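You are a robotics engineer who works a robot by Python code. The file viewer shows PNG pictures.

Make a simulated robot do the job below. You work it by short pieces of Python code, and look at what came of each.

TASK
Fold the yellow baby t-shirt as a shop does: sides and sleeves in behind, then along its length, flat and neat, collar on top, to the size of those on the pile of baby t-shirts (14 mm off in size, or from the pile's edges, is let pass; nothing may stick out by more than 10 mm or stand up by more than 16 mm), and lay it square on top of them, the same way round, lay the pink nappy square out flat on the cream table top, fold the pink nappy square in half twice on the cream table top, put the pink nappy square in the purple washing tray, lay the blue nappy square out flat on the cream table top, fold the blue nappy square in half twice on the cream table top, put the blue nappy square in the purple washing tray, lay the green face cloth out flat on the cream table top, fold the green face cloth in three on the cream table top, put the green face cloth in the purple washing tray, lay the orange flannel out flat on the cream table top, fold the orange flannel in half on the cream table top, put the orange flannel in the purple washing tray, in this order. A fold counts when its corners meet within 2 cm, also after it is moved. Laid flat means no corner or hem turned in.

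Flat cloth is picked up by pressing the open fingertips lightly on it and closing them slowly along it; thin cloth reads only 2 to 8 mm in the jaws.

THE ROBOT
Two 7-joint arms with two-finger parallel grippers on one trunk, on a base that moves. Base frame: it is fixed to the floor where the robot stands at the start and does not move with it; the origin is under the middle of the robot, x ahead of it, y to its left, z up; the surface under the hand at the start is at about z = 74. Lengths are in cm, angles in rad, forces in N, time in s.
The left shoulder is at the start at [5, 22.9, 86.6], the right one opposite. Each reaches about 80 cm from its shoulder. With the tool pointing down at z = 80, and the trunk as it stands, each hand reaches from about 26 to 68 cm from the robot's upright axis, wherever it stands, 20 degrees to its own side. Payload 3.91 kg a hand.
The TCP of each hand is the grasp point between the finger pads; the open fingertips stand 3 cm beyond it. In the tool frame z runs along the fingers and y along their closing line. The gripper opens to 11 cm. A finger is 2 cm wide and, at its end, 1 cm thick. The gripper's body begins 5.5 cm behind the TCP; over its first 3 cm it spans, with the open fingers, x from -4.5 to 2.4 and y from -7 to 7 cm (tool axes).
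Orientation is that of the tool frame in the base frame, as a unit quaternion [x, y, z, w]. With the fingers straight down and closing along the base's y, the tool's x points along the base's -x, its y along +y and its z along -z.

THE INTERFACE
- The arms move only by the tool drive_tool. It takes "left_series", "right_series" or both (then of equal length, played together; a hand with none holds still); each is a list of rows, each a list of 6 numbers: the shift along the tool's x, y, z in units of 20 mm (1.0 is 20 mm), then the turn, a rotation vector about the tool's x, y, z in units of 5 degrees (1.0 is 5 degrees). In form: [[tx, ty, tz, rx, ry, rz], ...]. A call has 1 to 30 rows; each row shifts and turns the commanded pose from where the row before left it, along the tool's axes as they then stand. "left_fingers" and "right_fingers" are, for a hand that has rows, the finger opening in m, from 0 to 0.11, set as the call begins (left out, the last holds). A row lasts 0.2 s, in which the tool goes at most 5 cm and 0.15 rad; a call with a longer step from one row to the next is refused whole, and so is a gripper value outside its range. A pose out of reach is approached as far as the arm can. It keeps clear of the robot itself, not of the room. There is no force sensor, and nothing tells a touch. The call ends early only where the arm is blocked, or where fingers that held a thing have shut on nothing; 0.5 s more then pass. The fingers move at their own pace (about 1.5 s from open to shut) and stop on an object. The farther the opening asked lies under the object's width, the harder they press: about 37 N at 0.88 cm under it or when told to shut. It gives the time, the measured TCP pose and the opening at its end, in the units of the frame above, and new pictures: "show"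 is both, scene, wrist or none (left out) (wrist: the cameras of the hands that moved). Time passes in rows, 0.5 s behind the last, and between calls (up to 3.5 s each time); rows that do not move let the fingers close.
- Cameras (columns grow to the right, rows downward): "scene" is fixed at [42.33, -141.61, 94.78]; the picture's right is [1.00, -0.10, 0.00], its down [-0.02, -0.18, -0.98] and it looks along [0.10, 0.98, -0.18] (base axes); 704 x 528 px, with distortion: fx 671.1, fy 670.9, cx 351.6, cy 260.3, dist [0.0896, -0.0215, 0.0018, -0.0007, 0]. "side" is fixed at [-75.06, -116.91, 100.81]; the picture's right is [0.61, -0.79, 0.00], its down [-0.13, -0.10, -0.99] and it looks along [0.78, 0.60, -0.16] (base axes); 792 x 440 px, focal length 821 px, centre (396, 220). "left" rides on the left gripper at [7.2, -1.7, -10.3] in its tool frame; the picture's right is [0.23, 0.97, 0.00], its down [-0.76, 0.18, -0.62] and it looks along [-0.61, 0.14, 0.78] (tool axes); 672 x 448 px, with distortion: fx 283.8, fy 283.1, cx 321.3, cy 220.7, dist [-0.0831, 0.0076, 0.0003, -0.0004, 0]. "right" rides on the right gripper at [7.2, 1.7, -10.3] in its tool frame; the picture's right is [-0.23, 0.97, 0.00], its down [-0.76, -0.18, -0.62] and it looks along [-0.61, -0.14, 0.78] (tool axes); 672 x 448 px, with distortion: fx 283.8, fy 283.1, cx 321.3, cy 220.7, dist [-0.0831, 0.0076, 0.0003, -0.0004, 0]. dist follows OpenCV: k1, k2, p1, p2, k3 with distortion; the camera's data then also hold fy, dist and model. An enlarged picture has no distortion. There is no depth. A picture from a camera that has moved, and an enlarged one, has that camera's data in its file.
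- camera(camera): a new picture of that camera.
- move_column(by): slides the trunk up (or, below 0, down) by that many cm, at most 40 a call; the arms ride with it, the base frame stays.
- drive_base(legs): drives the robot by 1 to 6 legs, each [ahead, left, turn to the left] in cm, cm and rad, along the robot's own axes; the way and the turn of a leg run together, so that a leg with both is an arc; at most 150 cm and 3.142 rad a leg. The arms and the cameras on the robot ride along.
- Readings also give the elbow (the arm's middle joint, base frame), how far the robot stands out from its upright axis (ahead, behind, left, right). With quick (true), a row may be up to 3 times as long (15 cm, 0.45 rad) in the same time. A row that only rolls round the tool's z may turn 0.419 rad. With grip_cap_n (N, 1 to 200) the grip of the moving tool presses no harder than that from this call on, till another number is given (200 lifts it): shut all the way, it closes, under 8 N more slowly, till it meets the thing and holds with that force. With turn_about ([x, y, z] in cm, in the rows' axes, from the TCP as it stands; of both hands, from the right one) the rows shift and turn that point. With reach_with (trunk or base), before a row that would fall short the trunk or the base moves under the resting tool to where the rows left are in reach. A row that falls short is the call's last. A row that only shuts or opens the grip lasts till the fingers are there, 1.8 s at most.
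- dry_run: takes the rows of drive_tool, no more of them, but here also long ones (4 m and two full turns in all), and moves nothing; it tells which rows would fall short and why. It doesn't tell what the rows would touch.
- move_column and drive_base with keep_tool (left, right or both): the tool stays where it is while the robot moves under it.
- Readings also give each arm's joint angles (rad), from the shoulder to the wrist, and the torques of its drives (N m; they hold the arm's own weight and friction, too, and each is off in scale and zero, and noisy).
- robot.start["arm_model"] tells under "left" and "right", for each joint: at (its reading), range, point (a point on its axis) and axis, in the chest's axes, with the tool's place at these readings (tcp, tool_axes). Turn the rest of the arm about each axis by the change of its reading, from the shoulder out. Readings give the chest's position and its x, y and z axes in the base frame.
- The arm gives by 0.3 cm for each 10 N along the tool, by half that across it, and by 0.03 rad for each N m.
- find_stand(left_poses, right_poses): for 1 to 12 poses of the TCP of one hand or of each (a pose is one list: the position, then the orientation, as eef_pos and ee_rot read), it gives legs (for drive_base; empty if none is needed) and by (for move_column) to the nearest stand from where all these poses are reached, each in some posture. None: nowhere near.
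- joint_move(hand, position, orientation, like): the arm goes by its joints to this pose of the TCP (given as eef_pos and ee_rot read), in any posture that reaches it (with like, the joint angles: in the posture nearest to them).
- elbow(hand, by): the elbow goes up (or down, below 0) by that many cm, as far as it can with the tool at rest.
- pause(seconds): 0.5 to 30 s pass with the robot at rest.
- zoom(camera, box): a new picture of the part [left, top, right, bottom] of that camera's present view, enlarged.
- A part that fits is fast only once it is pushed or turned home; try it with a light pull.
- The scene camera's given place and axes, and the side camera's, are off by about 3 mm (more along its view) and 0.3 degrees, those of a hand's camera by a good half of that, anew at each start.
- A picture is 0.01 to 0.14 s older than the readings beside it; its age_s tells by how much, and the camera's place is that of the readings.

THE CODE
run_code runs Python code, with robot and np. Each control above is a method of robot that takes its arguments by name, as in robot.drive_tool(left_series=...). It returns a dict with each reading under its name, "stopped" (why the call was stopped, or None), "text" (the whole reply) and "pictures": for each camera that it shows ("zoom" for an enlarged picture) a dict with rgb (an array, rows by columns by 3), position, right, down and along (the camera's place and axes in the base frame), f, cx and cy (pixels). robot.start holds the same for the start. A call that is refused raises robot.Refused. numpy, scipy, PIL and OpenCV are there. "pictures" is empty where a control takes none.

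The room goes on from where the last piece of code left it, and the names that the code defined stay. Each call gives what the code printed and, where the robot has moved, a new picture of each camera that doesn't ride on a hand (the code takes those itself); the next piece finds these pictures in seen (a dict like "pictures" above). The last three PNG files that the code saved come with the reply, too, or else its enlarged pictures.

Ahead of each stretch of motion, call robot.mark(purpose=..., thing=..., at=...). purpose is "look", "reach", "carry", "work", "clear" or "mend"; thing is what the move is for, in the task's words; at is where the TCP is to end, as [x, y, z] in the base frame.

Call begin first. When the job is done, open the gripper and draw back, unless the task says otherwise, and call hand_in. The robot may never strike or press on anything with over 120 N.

Request:
begin()

```text
The code runs in /workdir/runs/start0.
clock: 0.0
left_eef_pos: [35.03, 1.78, 103.2]
left_ee_rot: [0.002, 1.0, 0.0, 0.002]
left_opening: 11.0
left_joint angles: [2.704, 0.155, -1.981, 1.295, -0.473, 1.775, -2.135]
left_joint torques: [10.94, 3.48, 3.67, -5.33, 0.16, 0.0, -0.11]
left_elbow: [18.81, 25.89, 114.29]
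right_eef_pos: [37.34, -30.92, 107.07]
right_ee_rot: [0.002, 1.0, -0.001, 0.003]
right_opening: 11.0
right_joint angles: [-0.209, 2.543, 0.681, 1.265, -0.668, 2.0, -2.772]
right_joint torques: [6.7, 5.17, 3.25, -3.81, 0.01, 0.03, 0.0]
right_elbow: [12.01, -39.31, 112.11]
trunk travel left (down, up): [-8.6, 41.7]
robot x, y, heading: [0.47, 0.11, 0.005]
stands out: [42.0, 30.0, 33.0, 46.0]
chest position: [0.01, -0.0, 86.63]
chest axes: [[1.0, 0.0, 0.0], [0.0, 1.0, 0.0], [0.0, 0.0, 1.0]]
at 0 s; pictures: scene, side
```

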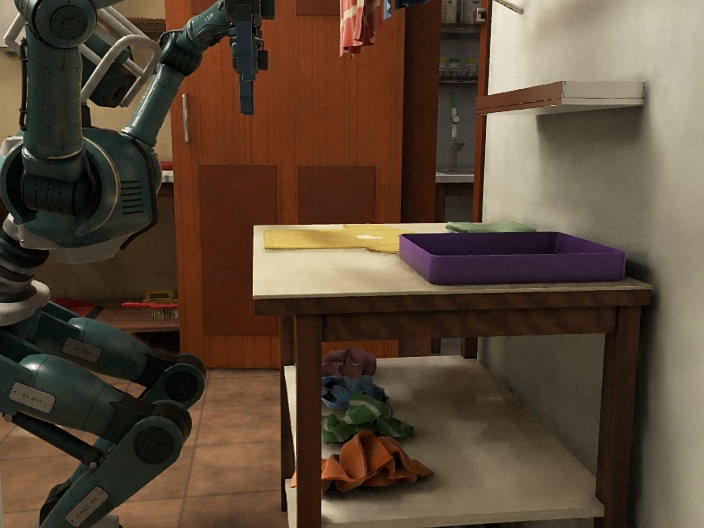

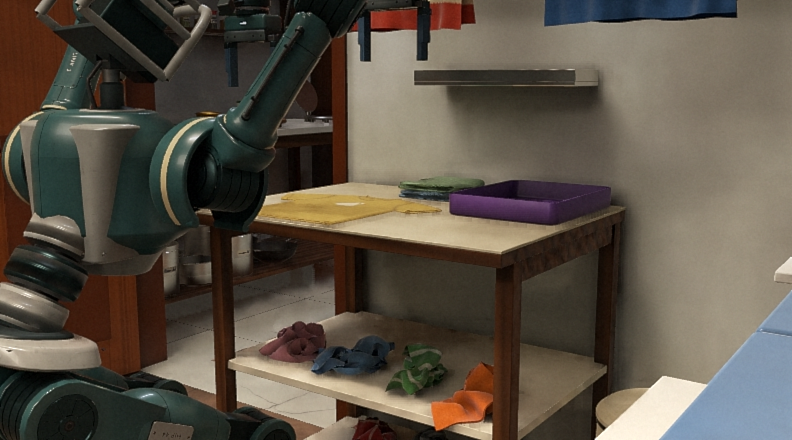

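```python
import pprint
print(robot.start.keys())
pprint.pprint({k:v for k,v in robot.start.items() if k not in ('pictures',)})
from PIL import Image
L=robot.camera(camera='left'); R=robot.camera(camera='right')
print(L['text']); print(L['pictures']['left'].keys())
Image.fromarray(L['pictures']['left']['rgb']).save('l.png')
Image.fromarray(R['pictures']['right']['rgb']).save('r.png')
for k,v in L['pictures']['left'].items():
    if k!='rgb': print(k,v)
```

```text
dict_keys(['stopped', 'text', 'clock', 'left_eef_pos', 'left_ee_rot', 'left_opening', 'left_joint angles', 'left_joint torques', 'left_elbow', 'right_eef_pos', 'right_ee_rot', 'right_opening', 'right_joint angles', 'right_joint torques', 'right_elbow', 'trunk travel left (down, up)', 'robot x, y, heading', 'stands out', 'chest position', 'chest axes', 'pictures', 'arm_model'])
{'arm_model': {'left': {'at': [2.70439,
                               0.15551,
                               -1.9806,
                               1.29469,
                               -0.47386,
                               1.77517,
                               -2.13419],
                        'axis': [[0.0, -1.0, 0.0],
                                 [-0.9059, 0.0, 0.4234],
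                                 [-0.4183, -0.1548, -0.895],
                                 [0.8048, 0.3937, -0.4442],
                                 [-0.5192, 0.8296, -0.2055],
                                 [0.8474, 0.531, 0.0026],
                                 [-0.0035, 0.0008, 1.0]],
                        'point': [[5.0, 16.46, 0.0],
                                  [5.0, 22.9, 0.0],
                                  [8.89, 24.34, 8.32],
                                  [18.81, 25.89, 27.67],
                                  [24.37, 18.72, 31.38],
                                  [34.96, 1.79, 35.57],
                                  [34.98, 1.79, 30.07]],
                        'range': [[-1.15192, 2.96706],
                                  [-0.40143, 2.56563],
                                  [-2.56563, 2.56563],
                                  [0.03491, 2.51327],
                                  [-2.86234, 2.86234],
                                  [-2.00713, 2.00713],
                                  [-3.00197, 3.00197]],
                        'slides': [False,
                                   False,
                                   False,
                                   False,
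                                   False,
                                   False,
                                   False],
                        'tcp': [35.03, 1.78, 16.57],
                        'tool_axes': [[-1.0, 0.0035, -0.0036],
                                      [0.0035, 1.0, -0.0008],
                                      [0.0035, -0.0008, -1.0]]},
               'right': {'at': [-0.20979,
                                2.54329,
                                0.68103,
                                1.26571,
                                -0.66811,
                                1.99945,
                                -2.77158],
                         'axis': [[0.0, -1.0, 0.0],
                                  [-0.9781, 0.0, 0.2083],
                                  [0.1721, -0.5633, 0.8082],
                                  [-0.5247, 0.6419, 0.5591],
                                  [0.8469, 0.327, 0.4193],
                                  [-0.3584, 0.9335, -0.0041],
                                  [0.0052, -0.0024, -1.0]],
                         'point': [[5.0, -16.46, 0.0],
                                   [5.0, -22.9, 0.0],
                                   [6.6, -28.14, 7.52],
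                                   [12.0, -39.32, 25.42],
                                   [19.96, -37.57, 30.88],
                                   [37.24, -30.9, 39.43],
                                   [37.27, -30.91, 33.93]],
                         'range': [[-1.15192, 2.96706],
                                   [-0.40143, 2.56563],
                                   [-2.56563, 2.56563],
                                   [0.03491, 2.51327],
                                   [-2.86234, 2.86234],
                                   [-2.00713, 2.00713],
                                   [-3.00197, 3.00197]],
                         'slides': [False,
                                    False,
                                    False,
                                    False,
                                    False,
                                    False,
                                    False],
                         'tcp': [37.33, -30.94, 20.43],
                         'tool_axes': [[-1.0, 0.0033, -0.0052],
                                       [0.0034, 1.0, -0.0024],
                                       [0.0052, -0.0024, -1.0]]}},
 'chest axes': [[1.0, 0.0, 0.0], [0.0, 1.0, 0.0], [0.0, 0.0, 1.0]],
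 'chest position': [0.01, -0.0, 86.63],
 'clock': 0.0,
 'left_ee_rot': [0.002, 1.0, 0.0, 0.002],
 'left_eef_pos': [35.03, 1.78, 103.2],
 'left_elbow': [18.81, 25.89, 114.29],
 'left_joint angles': [2.704, 0.155, -1.981, 1.295, -0.473, 1.775, -2.135],
 'left_joint torques': [10.94, 3.48, 3.67, -5.33, 0.16, 0.0, -0.11],
 'left_opening': 11.0,
 'right_ee_rot': [0.002, 1.0, -0.001, 0.003],
 'right_eef_pos': [37.34, -30.92, 107.07],
 'right_elbow': [12.01, -39.31, 112.11],
 'right_joint angles': [-0.209, 2.543, 0.681, 1.265, -0.668, 2.0, -2.772],
 'right_joint torques': [6.7, 5.17, 3.25, -3.81, 0.01, 0.03, 0.0],
 'right_opening': 11.0,
 'robot x, y, heading': [0.47, 0.11, 0.005],
 'stands out': [42.0, 30.0, 33.0, 46.0],
 'stopped': None,
 'text': 'clock: 0.0\n'
         'left_eef_pos: [35.03, 1.78, 103.2]\n'
         'left_ee_rot: [0.002, 1.0, 0.0, 0.002]\n'
         'left_opening: 11.0\n'
         'left_joint angles: [2.704, 0.155, -1.981, 1.295, -0.473, 1.775, '
         '-2.135]\n'
         'left_joint torques: [10.94, 3.48, 3.67, -5.33, 0.16, 0.0, -0.11]\n'
         'left_elbow: [18.81, 25.89, 114.29]\n'
         'right_eef_pos: [37.34, -30.92, 107.07]\n'
         'right_ee_rot: [0.002, 1.0, -0.001, 0.003]\n'
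         'right_opening: 11.0\n'
         'right_joint angles: [-0.209, 2.543, 0.681, 1.265, -0.668, 2.0, '
         '-2.772]\n'
         'right_joint torques: [6.7, 5.17, 3.25, -3.81, 0.01, 0.03, 0.0]\n'
         'right_elbow: [12.01, -39.31, 112.11]\n'
         'trunk travel left (down, up): [-8.6, 41.7]\n'
         'robot x, y, heading: [0.47, 0.11, 0.005]\n'
         'stands out: [42.0, 30.0, 33.0, 46.0]\n'
         'chest position: [0.01, -0.0, 86.63]\n'
         'chest axes: [[1.0, 0.0, 0.0], [0.0, 1.0, 0.0], [0.0, 0.0, 1.0]]',
 'trunk travel left (down, up)': [-8.6, 41.7]}
taken
dict_keys(['position', 'right', 'down', 'along', 'f', 'cx', 'cy', 'fy', 'dist', 'model', 'age_s', 'rgb'])
position [ 27.75   0.12 113.47]
right [-2.238e-01  9.746e-01 -6.000e-04]
down [0.7603 0.175  0.6256]
along [ 0.6098  0.1394 -0.7802]
f 283.8
cx 321.3
cy 220.7
fy 283.1
dist [-0.0831  0.0076  0.0003 -0.0004  0.    ]
model radial
age_s 0.112
at 0 s; pictures: l.png, r.png
```

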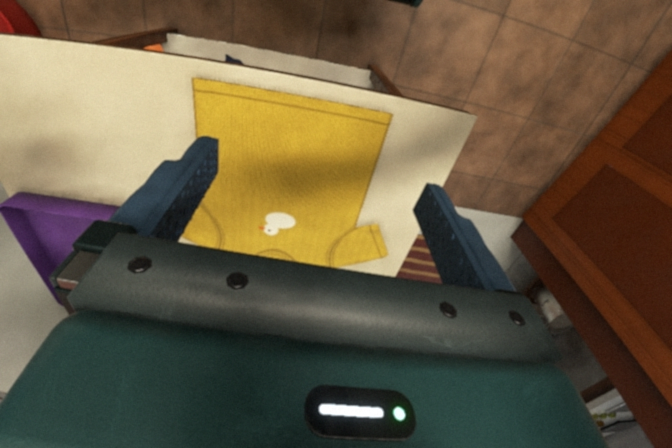

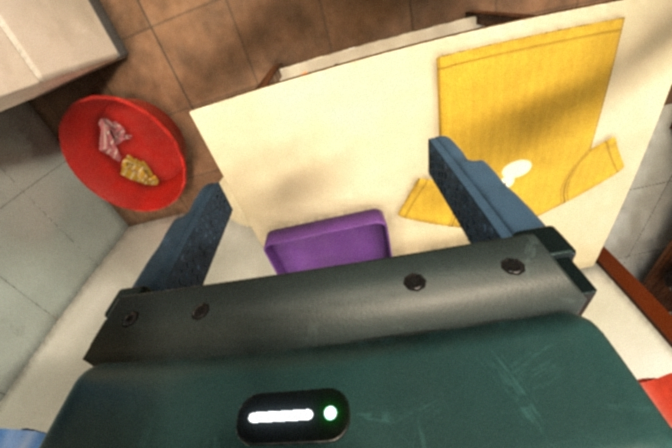

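```python
import cv2
from scipy.spatial.transform import Rotation as Rot
def sv(p,name): Image.fromarray(p['rgb'] if isinstance(p,dict) else p).save(name)
def zoom(cam,box,name=None):
    z=robot.zoom(camera=cam,box=box)['pictures']['zoom']
    if name: sv(z,name)
    return z
z1=zoom('scene',[240,170,660,330],'z1.png')
z2=zoom('side',[200,150,640,290],'z2.png')
z3=zoom('side',[210,290,620,440],'z3.png')
for z in (z1,z2,z3): print(z['rgb'].shape,{k:v for k,v in z.items() if k!='rgb'})
S0=robot.start['pictures']
for c in S0: print(c,{k:v for k,v in S0[c].items() if k!='rgb'})
```

```text
(525, 704, 3) {'position': array([  42.33, -141.61,   94.78]), 'right': array([ 0.9952, -0.0982,  0.    ]), 'down': array([-0.0174, -0.1758, -0.9843]), 'along': array([ 0.0967,  0.9795, -0.1766]), 'f': 1139.4, 'cx': 188.8, 'cy': 279.9, 'age_s': 0.094}
(440, 792, 3) {'position': array([ -75.06, -116.91,  100.81]), 'right': array([ 0.6071, -0.7946,  0.    ]), 'down': array([-0.1298, -0.0992, -0.9866]), 'along': array([ 0.7839,  0.599 , -0.1634]), 'f': 1477.9, 'cx': 352.8, 'cy': 220.0, 'age_s': 0.095}
(440, 792, 3) {'position': array([ -75.06, -116.91,  100.81]), 'right': array([ 0.6071, -0.7946,  0.    ]), 'down': array([-0.1298, -0.0992, -0.9866]), 'along': array([ 0.7839,  0.599 , -0.1634]), 'f': 1586.0, 'cx': 359.3, 'cy': 15.0, 'age_s': 0.095}
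scene {'position': array([  42.33, -141.61,   94.78]), 'right': array([ 0.9952, -0.0982,  0.    ]), 'down': array([-0.0174, -0.1758, -0.9843]), 'along': array([ 0.0967,  0.9795, -0.1766]), 'f': 671.1, 'cx': 351.6, 'cy': 260.3, 'fy': 670.9, 'dist': array([ 0.0896, -0.0215,  0.0018, -0.0007,  0.    ]), 'model': 'radial', 'age_s': 0.094}
right {'position': array([ 30.08, -29.32, 117.35]), 'right': array([ 2.302e-01,  9.732e-01, -3.000e-04]), 'down': array([ 0.758 , -0.1791,  0.6273]), 'along': array([ 0.6104, -0.1446, -0.7789]), 'f': 283.8, 'cx': 321.3, 'cy': 220.7, 'fy': 283.1, 'dist': array([-0.0831,  0.0076,  0.0003, -0.0004,  0.    ]), 'model': 'radial', 'age_s': 0.102}
left {'position': array([ 27.75,   0.12, 113.47]), 'right': array([-2.238e-01,  9.746e-01, -6.000e-04]), 'down': array([0.7603, 0.175 , 0.6256]), 'along': array([ 0.6098,  0.1394, -0.7802]), 'f': 283.8, 'cx': 321.3, 'cy': 220.7, 'fy': 283.1, 'dist': array([-0.0831,  0.0076,  0.0003, -0.0004,  0.    ]), 'model': 'radial', 'age_s': 0.112}
side {'position': array([ -75.06, -116.91,  100.81]), 'right': array([ 0.6071, -0.7946,  0.    ]), 'down': array([-0.1298, -0.0992, -0.9866]), 'along': array([ 0.7839,  0.599 , -0.1634]), 'f': 821.1, 'cx': 396.0, 'cy': 220.0, 'age_s': 0.095}
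at 0 s; pictures: z1.png, z2.png, z3.png
```

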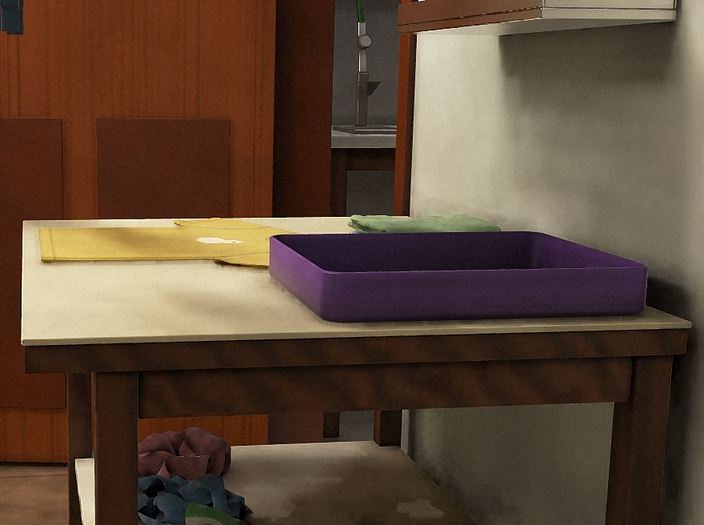

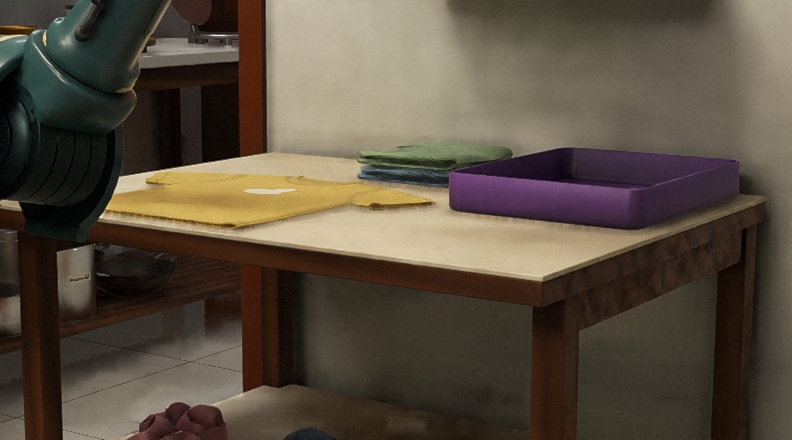

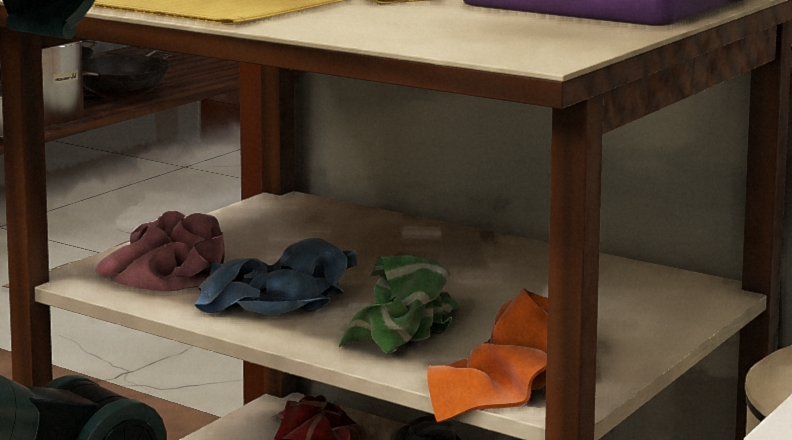

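```python
def KD(p):
    K=np.array([[p['f'],0,p['cx']],[0,p.get('fy',p['f']),p['cy']],[0,0,1.]])
    D=np.array(p['dist'],float) if p.get('dist') is not None else np.zeros(5)
    return K,D
def Rc(p):
    M=np.array([p['right'],p['down'],p['along']],float)
    U,_,Vt=np.linalg.svd(M); return U@Vt
def ray(p,uv):
    K,D=KD(p)
    uv=np.array(uv,float).reshape(-1,1,2)
    n=cv2.undistortPointsIter(uv,K,D,None,None,(3,50,1e-9)).reshape(-1,2)
    d=np.c_[n,np.ones(len(n))]@Rc(p)
    return d/np.linalg.norm(d,axis=1,keepdims=True)
def onz(p,uv,z):
    d=ray(p,uv); o=np.array(p['position'],float)
    r=o+d*((z-o[2])/d[:,2:3])
    return r[0] if np.array(uv).ndim==1 else r
def proj(p,X):
    K,D=KD(p); X=np.array(X,float); one=X.ndim==1
    c=(X.reshape(-1,3)-p['position'])@Rc(p).T
    x=c[:,0]/c[:,2]; y=c[:,1]/c[:,2]; r2=x*x+y*y
    k=1+D[0]*r2+D[1]*r2**2+D[4]*r2**3
    xd=x*k+2*D[2]*x*y+D[3]*(r2+2*x*x); yd=y*k+D[2]*(r2+2*y*y)+2*D[3]*x*y
    o=np.c_[K[0,0]*xd+K[0,2],K[1,1]*yd+K[1,2]]
    o[(c[:,2]<=0)|(r2>4.5)]=-1e4
    return o[0] if one else o
def tri(*obs):
    A=np.zeros((3,3));b=np.zeros(3);ds=[]
    for p,uv in obs:
        d=ray(p,uv)[0];o=np.array(p['position']);M=np.eye(3)-np.outer(d,d);A+=M;b+=M@o;ds.append((o,M))
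    X=np.linalg.solve(A,b)
    return X.round(2),[round(float(np.linalg.norm(M@(X-o))),2) for o,M in ds]
from PIL import ImageDraw
def ortho(p,z,xr,yr,s=12,name=None,grid=5,pts=None):
    # picture up = +x, left = +y
    xs=np.arange(xr[1],xr[0],-1/s); ys=np.arange(yr[1],yr[0],-1/s)
    Y,X=np.meshgrid(ys,xs)
    uv=proj(p,np.c_[X.ravel(),Y.ravel(),np.full(X.size,z)]).astype(np.float32)
    im=cv2.remap(p['rgb'],uv[:,0].reshape(X.shape),uv[:,1].reshape(X.shape),cv2.INTER_CUBIC)
    raw=im.copy()
    if name:
        I=Image.fromarray(im); d=ImageDraw.Draw(I,'RGBA')
        if grid:
            for x in np.arange(np.ceil(xr[0]/grid)*grid,xr[1],grid):
                v=(xr[1]-x)*s; d.line([(0,v),(im.shape[1],v)],fill=(0,0,255,60)); d.text((2,v-10),'%g'%x,fill=(255,0,0,255))
            for y in np.arange(np.ceil(yr[0]/grid)*grid,yr[1],grid):
                u=(yr[1]-y)*s; d.line([(u,0),(u,im.shape[0])],fill=(0,0,255,60)); d.text((u+2,2),'%g'%y,fill=(255,0,0,255))
        if pts is not None:
            for q in pts:
                u=(yr[1]-q[1])*s;v=(xr[1]-q[0])*s; d.ellipse([u-3,v-3,u+3,v+3],outline=(255,0,0,255))
        I.save(name)
    return raw
L0=L['pictures']['left'];R0=R['pictures']['right'];SC=S0['scene'];SD=S0['side']
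print('table near right',tri((z1,(22,342)),(z2,(543,278)),(R0,(190,111))))
print('table far right',tri((z1,(691,322)),(z2,(766,197))))
print('table near left',tri((z1,(23,220)),(L0,(476,116))))
print('table far left',onz(z2,(272,152),74))
print('shirt hem right',tri((z1,(42,261)),(z2,(234,227)),(R0,(438,56)),(L0,(193,78))))
print('shirt hem left',tri((z1,(39,228)),(R0,(624,18)),(L0,(392,114))))
print('shelf',tri((z3,(36,288)),(SC,(284,367))))
ortho(L0,74,(25,95),(-55,45),9,'a.png');ortho(R0,74,(25,95),(-55,45),9,'b.png')
zoom('right',[50,80,200,220],'c.png');
```

```text
table near right (array([ 38.08, -51.91,  74.  ]), [0.36, 0.14, 0.31])
table far right (array([ 95.28, -49.53,  74.06]), [0.37, 0.37])
table near left (array([34.8 , 24.07, 74.22]), [0.27, 0.27])
table far left [96.88246472 30.10220047 74.        ]
shirt hem right (array([ 38.77, -14.64,  74.5 ]), [0.46, 0.42, 0.69, 0.32])
shirt hem left (array([37.86, 11.86, 74.39]), [0.67, 0.96, 0.5])
shelf (array([41.38, 18.83, 39.65]), [0.33, 0.33])
at 0 s; pictures: a.png, b.png, c.png
```

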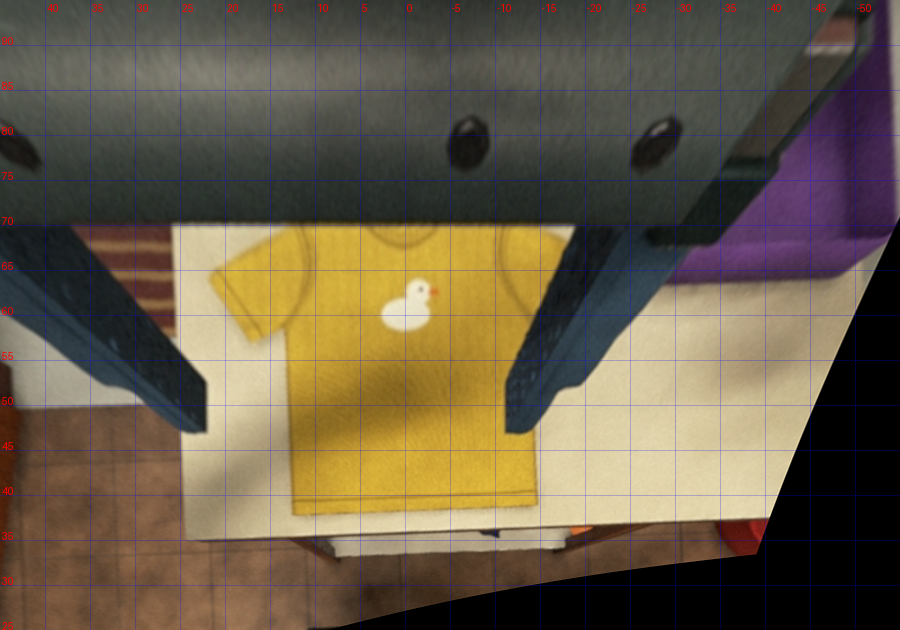

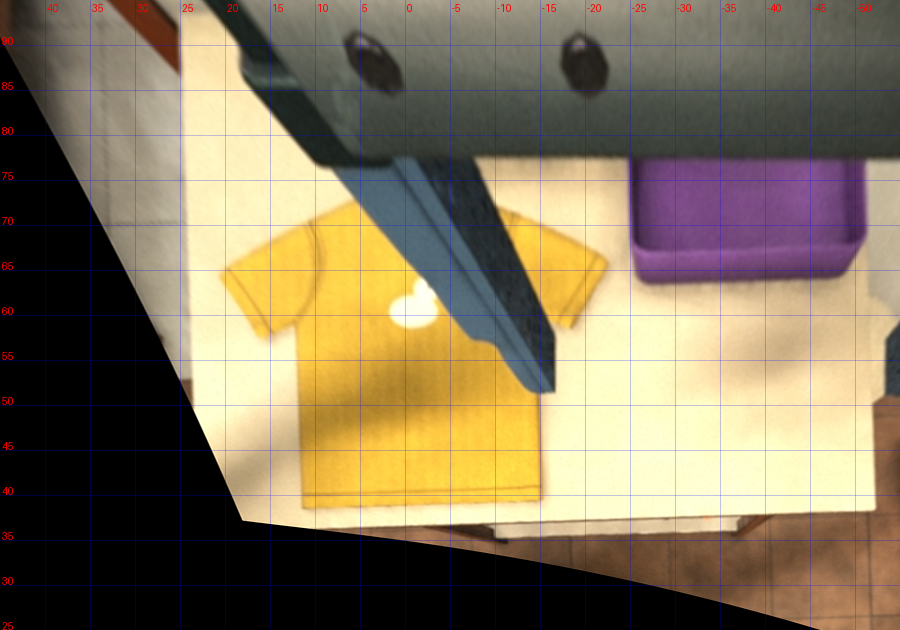

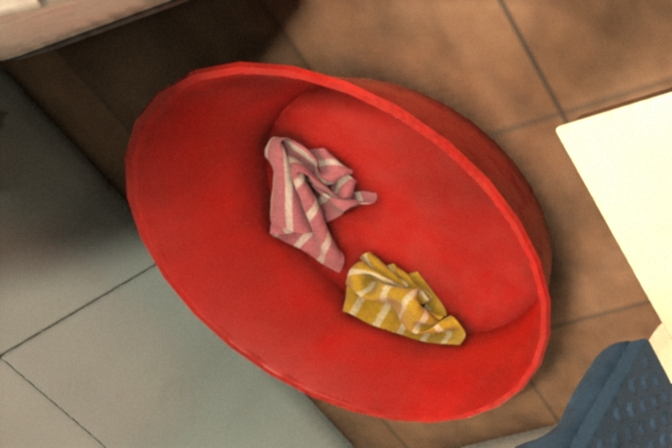

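```python
p1=zoom('scene',[435,190,552,270],'z1.png')
p2=zoom('side',[380,155,512,228],'z2.png')
p3=zoom('side',[250,170,450,245],'z3.png')
```

```text
at 0 s; pictures: z1.png, z2.png, z3.png
```

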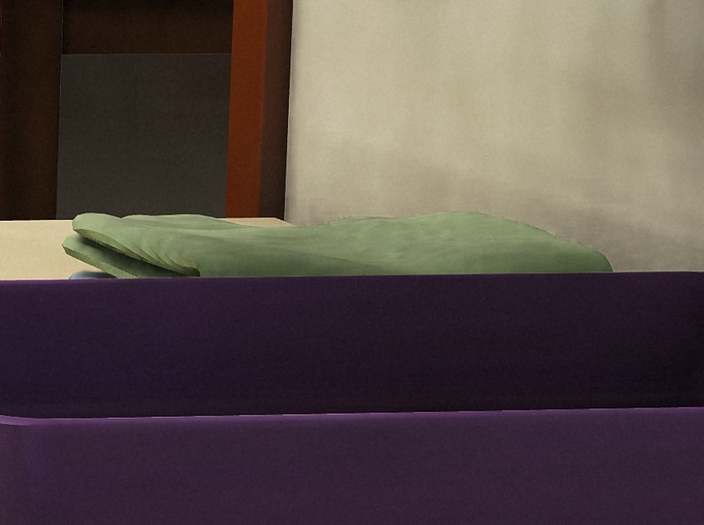

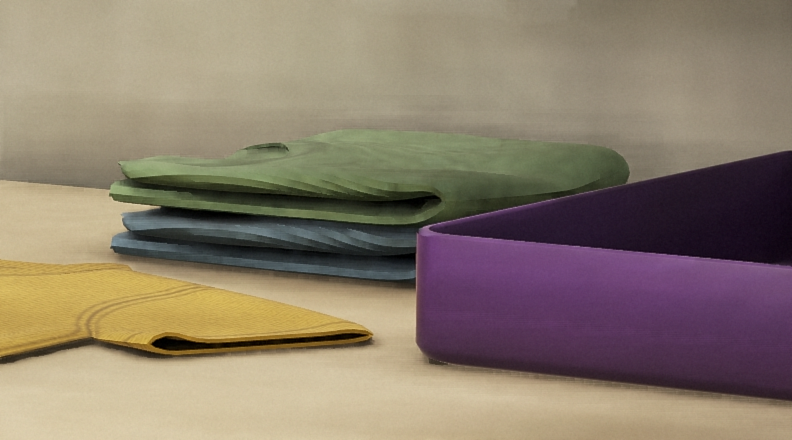

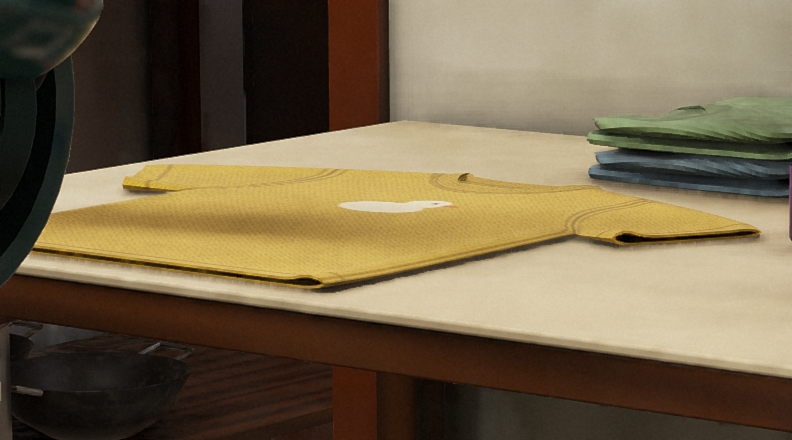

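```python
print('pile near-left top',tri((p1,(75,218)),(p2,(121,165))))
print('pile near-left low',tri((p1,(64,243)),(p2,(110,190))))
print('pile near-right',tri((p1,(198,271)),(p2,(440,202))))
print('pile far-right',tri((p1,(610,262)),(p2,(629,168))))
print('wall shelf near-right top',tri((SC,(563,82)),(SD,(575,70))))
print('wall shelf near-left top',tri((SC,(476,97)),(SD,(414,71))))
print('wall shelf far-right',tri((SC,(645,82)),(SD,(598,69))))
print('red hang',tri((SC,(341,55)),(SD,(347,30))),tri((SC,(341,55)),(SD,(475,24))))
print('blue hang',tri((SC,(386,18)),(SD,(545,25))),tri((SC,(420,3)),(SD,(737,17))))
print('tray',onz(z1,(323,321),74),onz(z1,(645,315),74),onz(z2,(636,229),74),onz(z2,(450,210),74),tri((z1,(270,236)),(z2,(450,172))),tri((z1,(327,274)),(z2,(636,189))),tri((z1,(645,266)),(z2,(738,161))),tri((z1,(535,231)),(z2,(566,148))))
a=zoom('scene',[0,280,330,528],'z1.png')
b=zoom('side',[0,220,396,440],'z2.png')
c=zoom('scene',[270,330,470,510],'z3.png')
```

```text
pile near-left top (array([76.54, -2.32, 77.83]), [0.4, 0.4])
pile near-left low (array([76.25, -2.01, 76.88]), [0.37, 0.37])
pile near-right (array([ 76.96, -16.84,  77.68]), [0.17, 0.17])
pile far-right (array([ 90.34, -16.87,  77.74]), [0.12, 0.12])
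wall shelf near-right top (array([ 83.47, -42.01, 103.32]), [0.34, 0.34])
wall shelf near-left top (array([ 81.76,  -2.33, 103.55]), [0.25, 0.25])
wall shelf far-right (array([ 96.19, -41.4 , 103.51]), [0.54, 0.54])
red hang (array([ 53.66,  -6.08, 111.2 ]), [0.35, 0.35]) (array([ 51.  , -37.84, 109.16]), [2.07, 2.07])
blue hang (array([ 56.03, -49.08, 110.65]), [0.21, 0.21]) (array([ 54.26, -81.  , 108.46]), [2.13, 2.13])
tray [ 63.22033755 -47.41461013  74.        ] [ 91.99020455 -47.75258982  74.        ] [ 67.30513551 -46.30117961  74.        ] [ 66.03983953 -23.25923291  74.        ] (array([ 62.26, -25.74,  78.7 ]), [0.33, 0.33]) (array([ 63.33, -48.17,  78.59]), [0.35, 0.35]) (array([ 91.99, -47.15,  78.61]), [0.33, 0.33]) (array([ 91.38, -24.18,  78.62]), [0.32, 0.32])
at 0 s; pictures: z1.png, z2.png, z3.png
```

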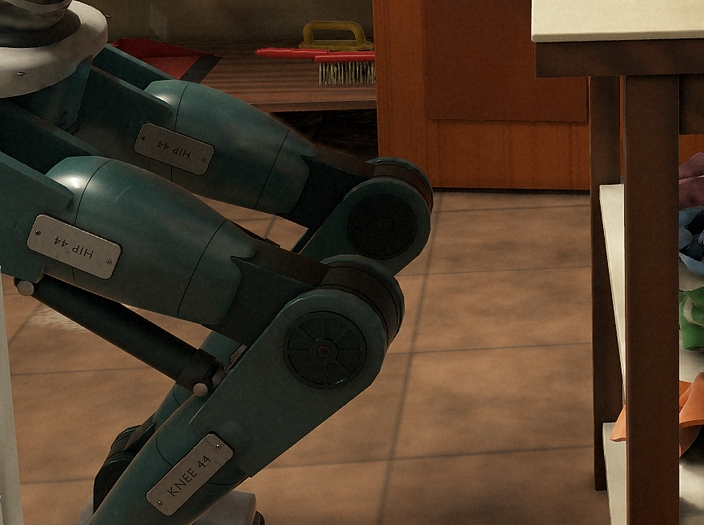

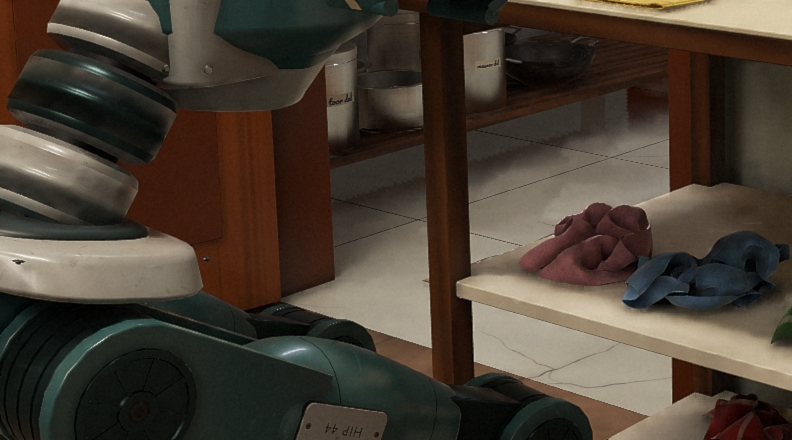

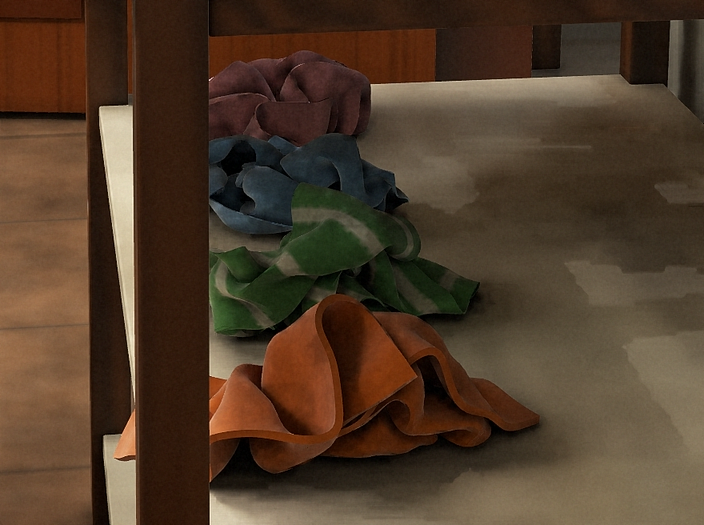

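```python
AM=robot.start['arm_model']
def fk(h,q,chest=(0,0,86.63),yaw=0):
    m=AM[h]; R=np.eye(3); t=np.zeros(3); pts=[];axs=[]
    for i in range(7):
        a=np.array(m['axis'][i]);a=a/np.linalg.norm(a);p=np.array(m['point'][i])
        pw=R@p+t; aw=R@a; pts.append(pw);axs.append(aw)
        Ri=Rot.from_rotvec(aw*(q[i]-m['at'][i])).as_matrix()
        R=Ri@R; t=Ri@(t-pw)+pw
    tcp=R@np.array(m['tcp'])+t; Rt=R@np.array(m['tool_axes']).T
    Y=Rot.from_euler('z',yaw).as_matrix(); c=np.array(chest)
    return Y@tcp+c, Y@Rt, np.array(pts)@Y.T+c, np.array(axs)@Y.T
for h in ('left','right'):
    p,Rt,pts,axs=fk(h,np.zeros(7)); print(h,p.round(1));print(Rt.round(2));print(pts.round(1));print(axs.round(2))
print(robot.dry_run(right_series=[[-5,0,5,0,0,0]]))
w1=zoom('scene',[300,0,560,130],'z1.png')
w2=zoom('side',[320,0,792,110],'z2.png')
rz=zoom('right',[390,0,660,240],'z3.png')
lz=zoom('left',[170,60,420,280])
```

```text
left [ 5.  22.9  6.6]
[[-1. -0. -0.]
 [-0.  1.  0.]
 [-0.  0. -1.]]
[[ 5.  16.5 86.6]
 [ 5.  22.9 86.6]
 [ 5.  22.9 77.3]
 [ 7.  22.9 55.6]
 [ 5.  22.9 46. ]
 [ 5.  22.9 25.6]
 [ 5.  22.9 20.1]]
[[ 0. -1.  0.]
 [ 1.  0. -0.]
 [ 0.  0.  1.]
 [-0. -1.  0.]
 [ 0.  0.  1.]
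 [ 0. -1.  0.]
 [ 0. -0.  1.]]
right [  5.  -22.9   6.6]
[[-1.  0. -0.]
 [ 0.  1.  0.]
 [ 0.  0. -1.]]
[[  5.  -16.5  86.6]
 [  5.  -22.9  86.6]
 [  5.  -22.9  77.3]
 [  7.  -22.9  55.6]
 [  5.  -22.9  46. ]
 [  5.  -22.9  25.6]
 [  5.  -22.9  20.1]]
[[ 0. -1.  0.]
 [-1.  0.  0.]
 [-0.  0. -1.]
 [-0. -1. -0.]
 [-0.  0. -1.]
 [-0. -1. -0.]
 [-0.  0. -1.]]
{'stopped': None, 'text': 'every row is in reach', 'every row is in reach': '', 'pictures': {}}
at 0 s; pictures: scene, side, z1.png, z2.png, z3.png
```

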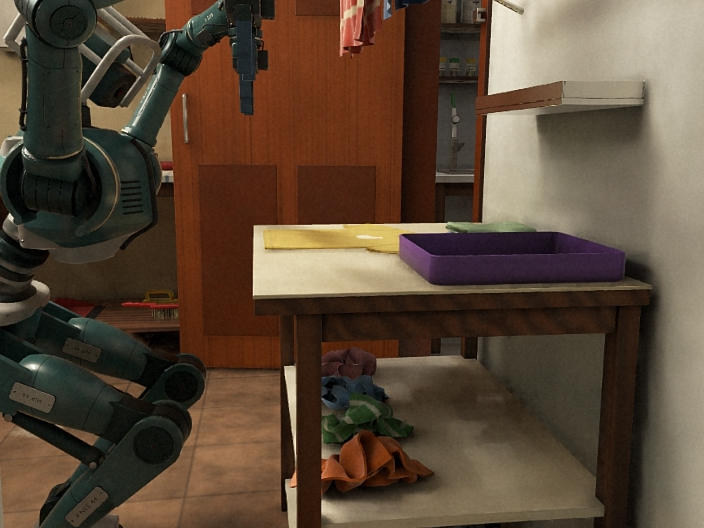

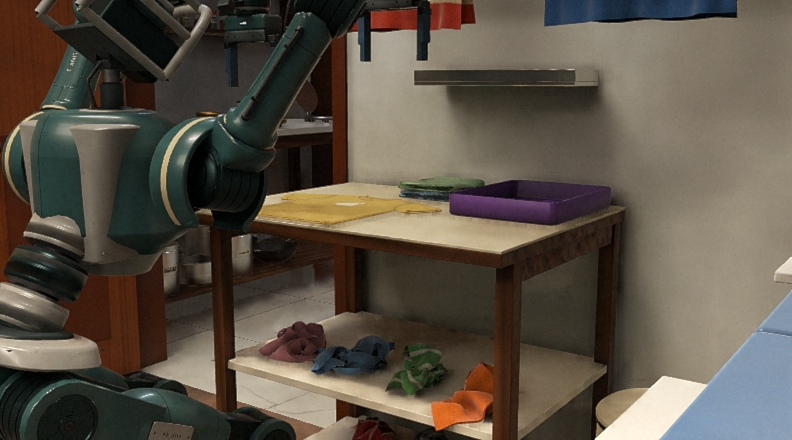

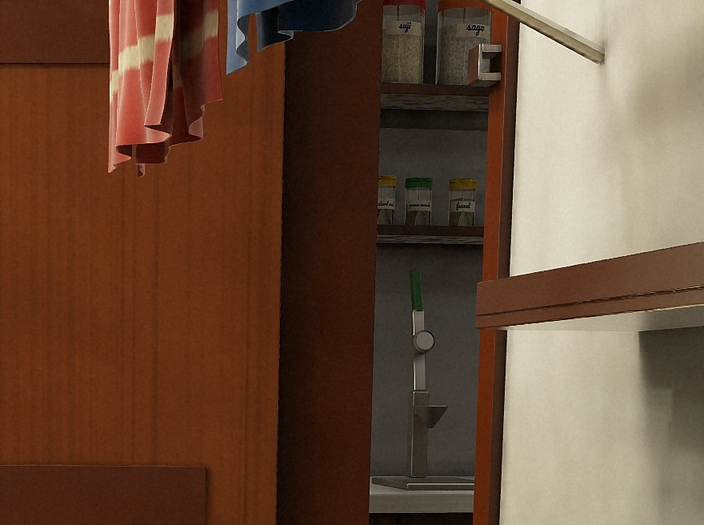

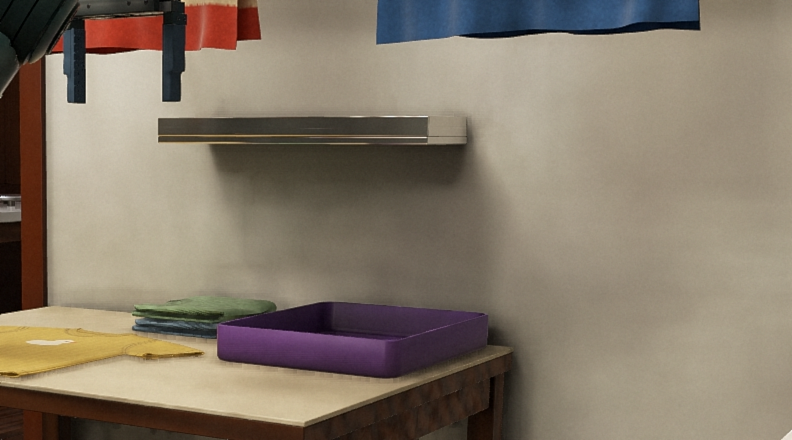

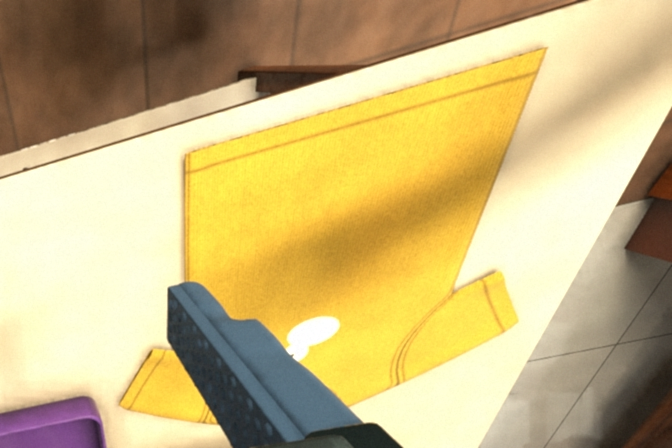

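```python
from scipy.optimize import least_squares
RD=np.diag([-1.,1,-1])
def ori(yaw=0,fwd=0,side=0,spin=0):
    # tool down; spin about vertical first, then lean the fingers forward (+x) / to the left (+y), then yaw everything
    return (Rot.from_euler('z',yaw,degrees=True)*Rot.from_euler('x',side,degrees=True)*Rot.from_euler('y',-fwd,degrees=True)*Rot.from_euler('z',spin,degrees=True)).as_matrix()@RD
LIM={h:np.array(AM[h]['range']) for h in AM}
def ik(h,p,R,q0,chest,yaw=0,wq=0.3,qref=None):
    lo,hi=LIM[h][:,0]+0.02,LIM[h][:,1]-0.02
    q0=np.clip(q0,lo+1e-3,hi-1e-3); qref=q0 if qref is None else qref
    mid=(lo+hi)/2; hw=(hi-lo)/2
    def f(q):
        a,B,_,_=fk(h,q,chest,yaw)
        return np.r_[(a-p)*3,Rot.from_matrix(B@R.T).as_rotvec()*100,wq*(q-qref),1.0*((q-mid)/hw)**6]
    s=least_squares(f,q0,bounds=(lo,hi),max_nfev=60)
    a,B,pts,_=fk(h,s.x,chest,yaw)
    return s.x,np.linalg.norm(a-p),np.degrees(Rot.from_matrix(B@R.T).magnitude()),pts
def iks(h,p,R,chest,yaw=0,n=14,seed=0):
    rs=np.random.RandomState(seed);out=[]
    for i in range(n):
        q0=np.array([rs.uniform(0,1.8),rs.uniform(0.1,1.3),rs.uniform(-1.5,1.5),1.2,rs.uniform(-2.5,2.5),rs.uniform(-1.5,1.5),rs.uniform(-2.5,2.5)])
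        q,e,a,pts=ik(h,np.array(p,float),R,q0,chest,yaw,wq=0.05)
        if e<0.3 and a<1 and not any(np.abs(q-o[0]).max()<0.5 for o in out): out.append((q,pts))
    return out
def chain(h,path,q,chest,yaw=0,show=True):
    res=[]
    for p,R in path:
        q,e,a,pts=ik(h,np.array(p,float),R,q,chest,yaw); res.append((q,pts,np.array(p,float),R))
        if show: print(np.round(p,0),q.round(2),'err %.1f %.1f'%(e,a),'elb',pts[3].round(0))
    return res
ch=(5,-5,106.6)
for h,p,R in (('left',(40,-12,77),ori()),('right',(63,-19,77),ori()),('right',(63,-19,77),ori(spin=180))):
    print(h,p)
    for q,pts in iks(h,p,R,ch): print('  ',q.round(2),pts[3].round(0))
```

```text
left (40, -12, 77)
   [ 1.42  0.05 -1.76  1.68  1.4  -1.4   1.66] [ 41.  18. 102.]
   [ 1.43  0.05 -1.77  1.68 -1.73  1.38 -1.48] [ 41.  17. 102.]
right (63, -19, 77)
   [ 1.41  0.35 -1.64  1.05  1.5  -1.38  0.71] [ 39. -37. 102.]
   [ 1.01  0.2  -0.77  1.05  0.75 -1.77  0.53] [ 37. -33.  91.]
   [ 1.43  0.35 -1.69  1.05 -1.6   1.36 -2.43] [ 39. -37. 102.]
right (63, -19, 77)
   [ 1.43  0.35 -1.69  1.05 -1.6   1.36  0.71] [ 39. -37. 102.]
   [ 0.87 -0.34  0.28  1.05  2.69  1.86 -0.06] [ 34. -18.  89.]
   [ 1.42  0.35 -1.67  1.05  1.52 -1.37 -2.43] [ 39. -37. 102.]
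at 0 s; pictures: none, as the robot has not moved
```

```python
robot.mark(purpose='reach',thing='yellow baby t-shirt',at=[40,-12,77])
ST=robot.move_column(by=20)
print(ST['text'])
L1=robot.camera(camera='left')['pictures']['left'];R1=robot.camera(camera='right')['pictures']['right']
sv(L1,'l.png');sv(R1,'r.png')
print(proj(L1,[[76,0,78],[91,-17,78]]),proj(R1,[[76,0,78],[91,-17,78]]))
```

```text
clock: 3.0
left_eef_pos: [35.02, 1.78, 123.13]
left_ee_rot: [0.002, 1.0, -0.001, 0.002]
left_opening: 11.0
left_joint angles: [2.704, 0.157, -1.981, 1.299, -0.475, 1.772, -2.133]
left_joint torques: [11.23, 3.09, 3.67, -5.69, 0.23, 0.09, -0.13]
left_elbow: [18.8, 25.91, 134.29]
right_eef_pos: [37.35, -30.95, 127.03]
right_ee_rot: [0.002, 1.0, -0.001, 0.003]
right_opening: 11.0
right_joint angles: [-0.209, 2.541, 0.682, 1.269, -0.67, 1.998, -2.77]
right_joint torques: [6.28, 5.62, 3.5, -4.07, 0.07, 0.14, -0.05]
right_elbow: [12.0, -39.39, 131.99]
trunk travel left (down, up): [-28.6, 21.7]
robot x, y, heading: [0.47, 0.11, 0.005]
stands out: [42.0, 30.0, 33.0, 46.0]
chest position: [-0.01, 0.01, 106.65]
chest axes: [[1.0, 0.0, 0.0], [0.0, 1.0, 0.0], [0.0, 0.0, 1.0]]
[[278.80232468 228.51741001]
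 [212.55008398 257.40840868]] [[475.76124631 190.36725687]
 [411.10765032 243.76684288]]
at 3 s; pictures: scene, side, l.png, r.png
```

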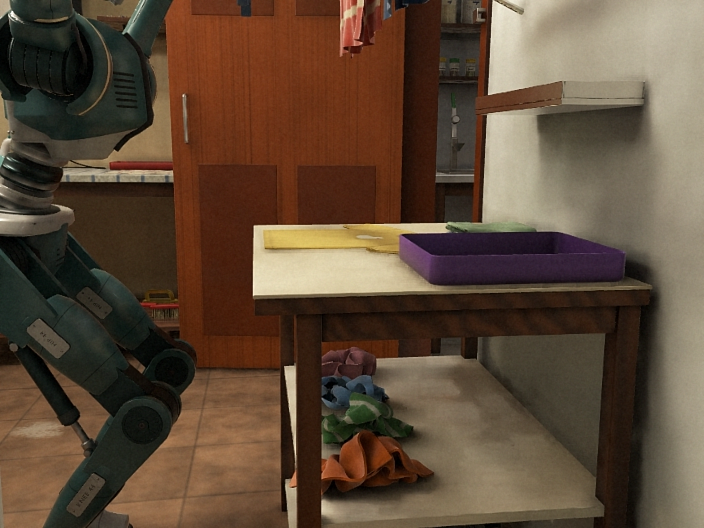

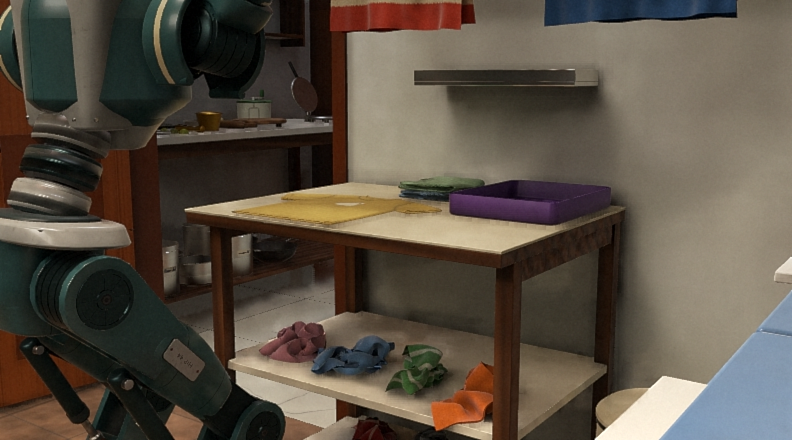

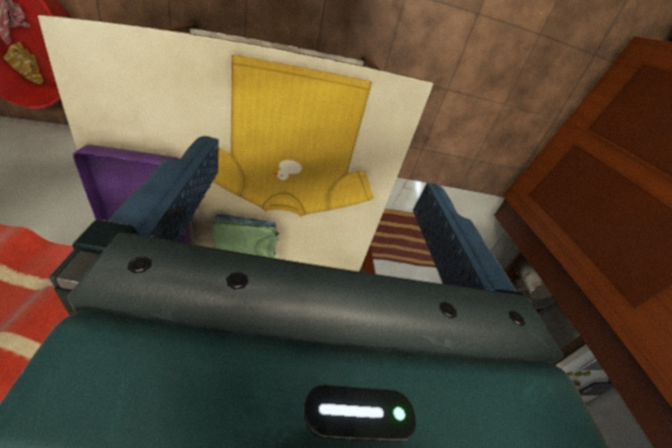

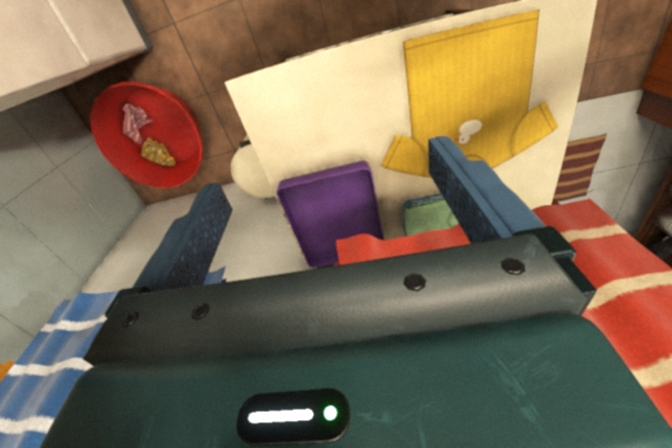

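```python
def zbox(cam,p,pts,m=10):
    uv=proj(p,pts); H,W=p['rgb'].shape[:2]
    l,t=uv.min(0)-m; r,b=uv.max(0)+m
    return [int(max(l,0)),int(max(t,0)),int(min(r,W)),int(min(b,H))]
pz=zoom('left',[190,190,310,270],'z1.png')
ortho(pz,77.8,(70,95),(-25,8),28,'a.png',grid=2)
sz=zoom('left',[200,45,390,230])
ortho(sz,74.5,(33,79),(-26,27),17,'b.png',grid=2)
szr=zoom('right',[375,0,575,185])
ortho(szr,74.5,(33,79),(-28,25),17,'c.png',grid=2);
```

```text
at 3 s; pictures: a.png, b.png, c.png
```

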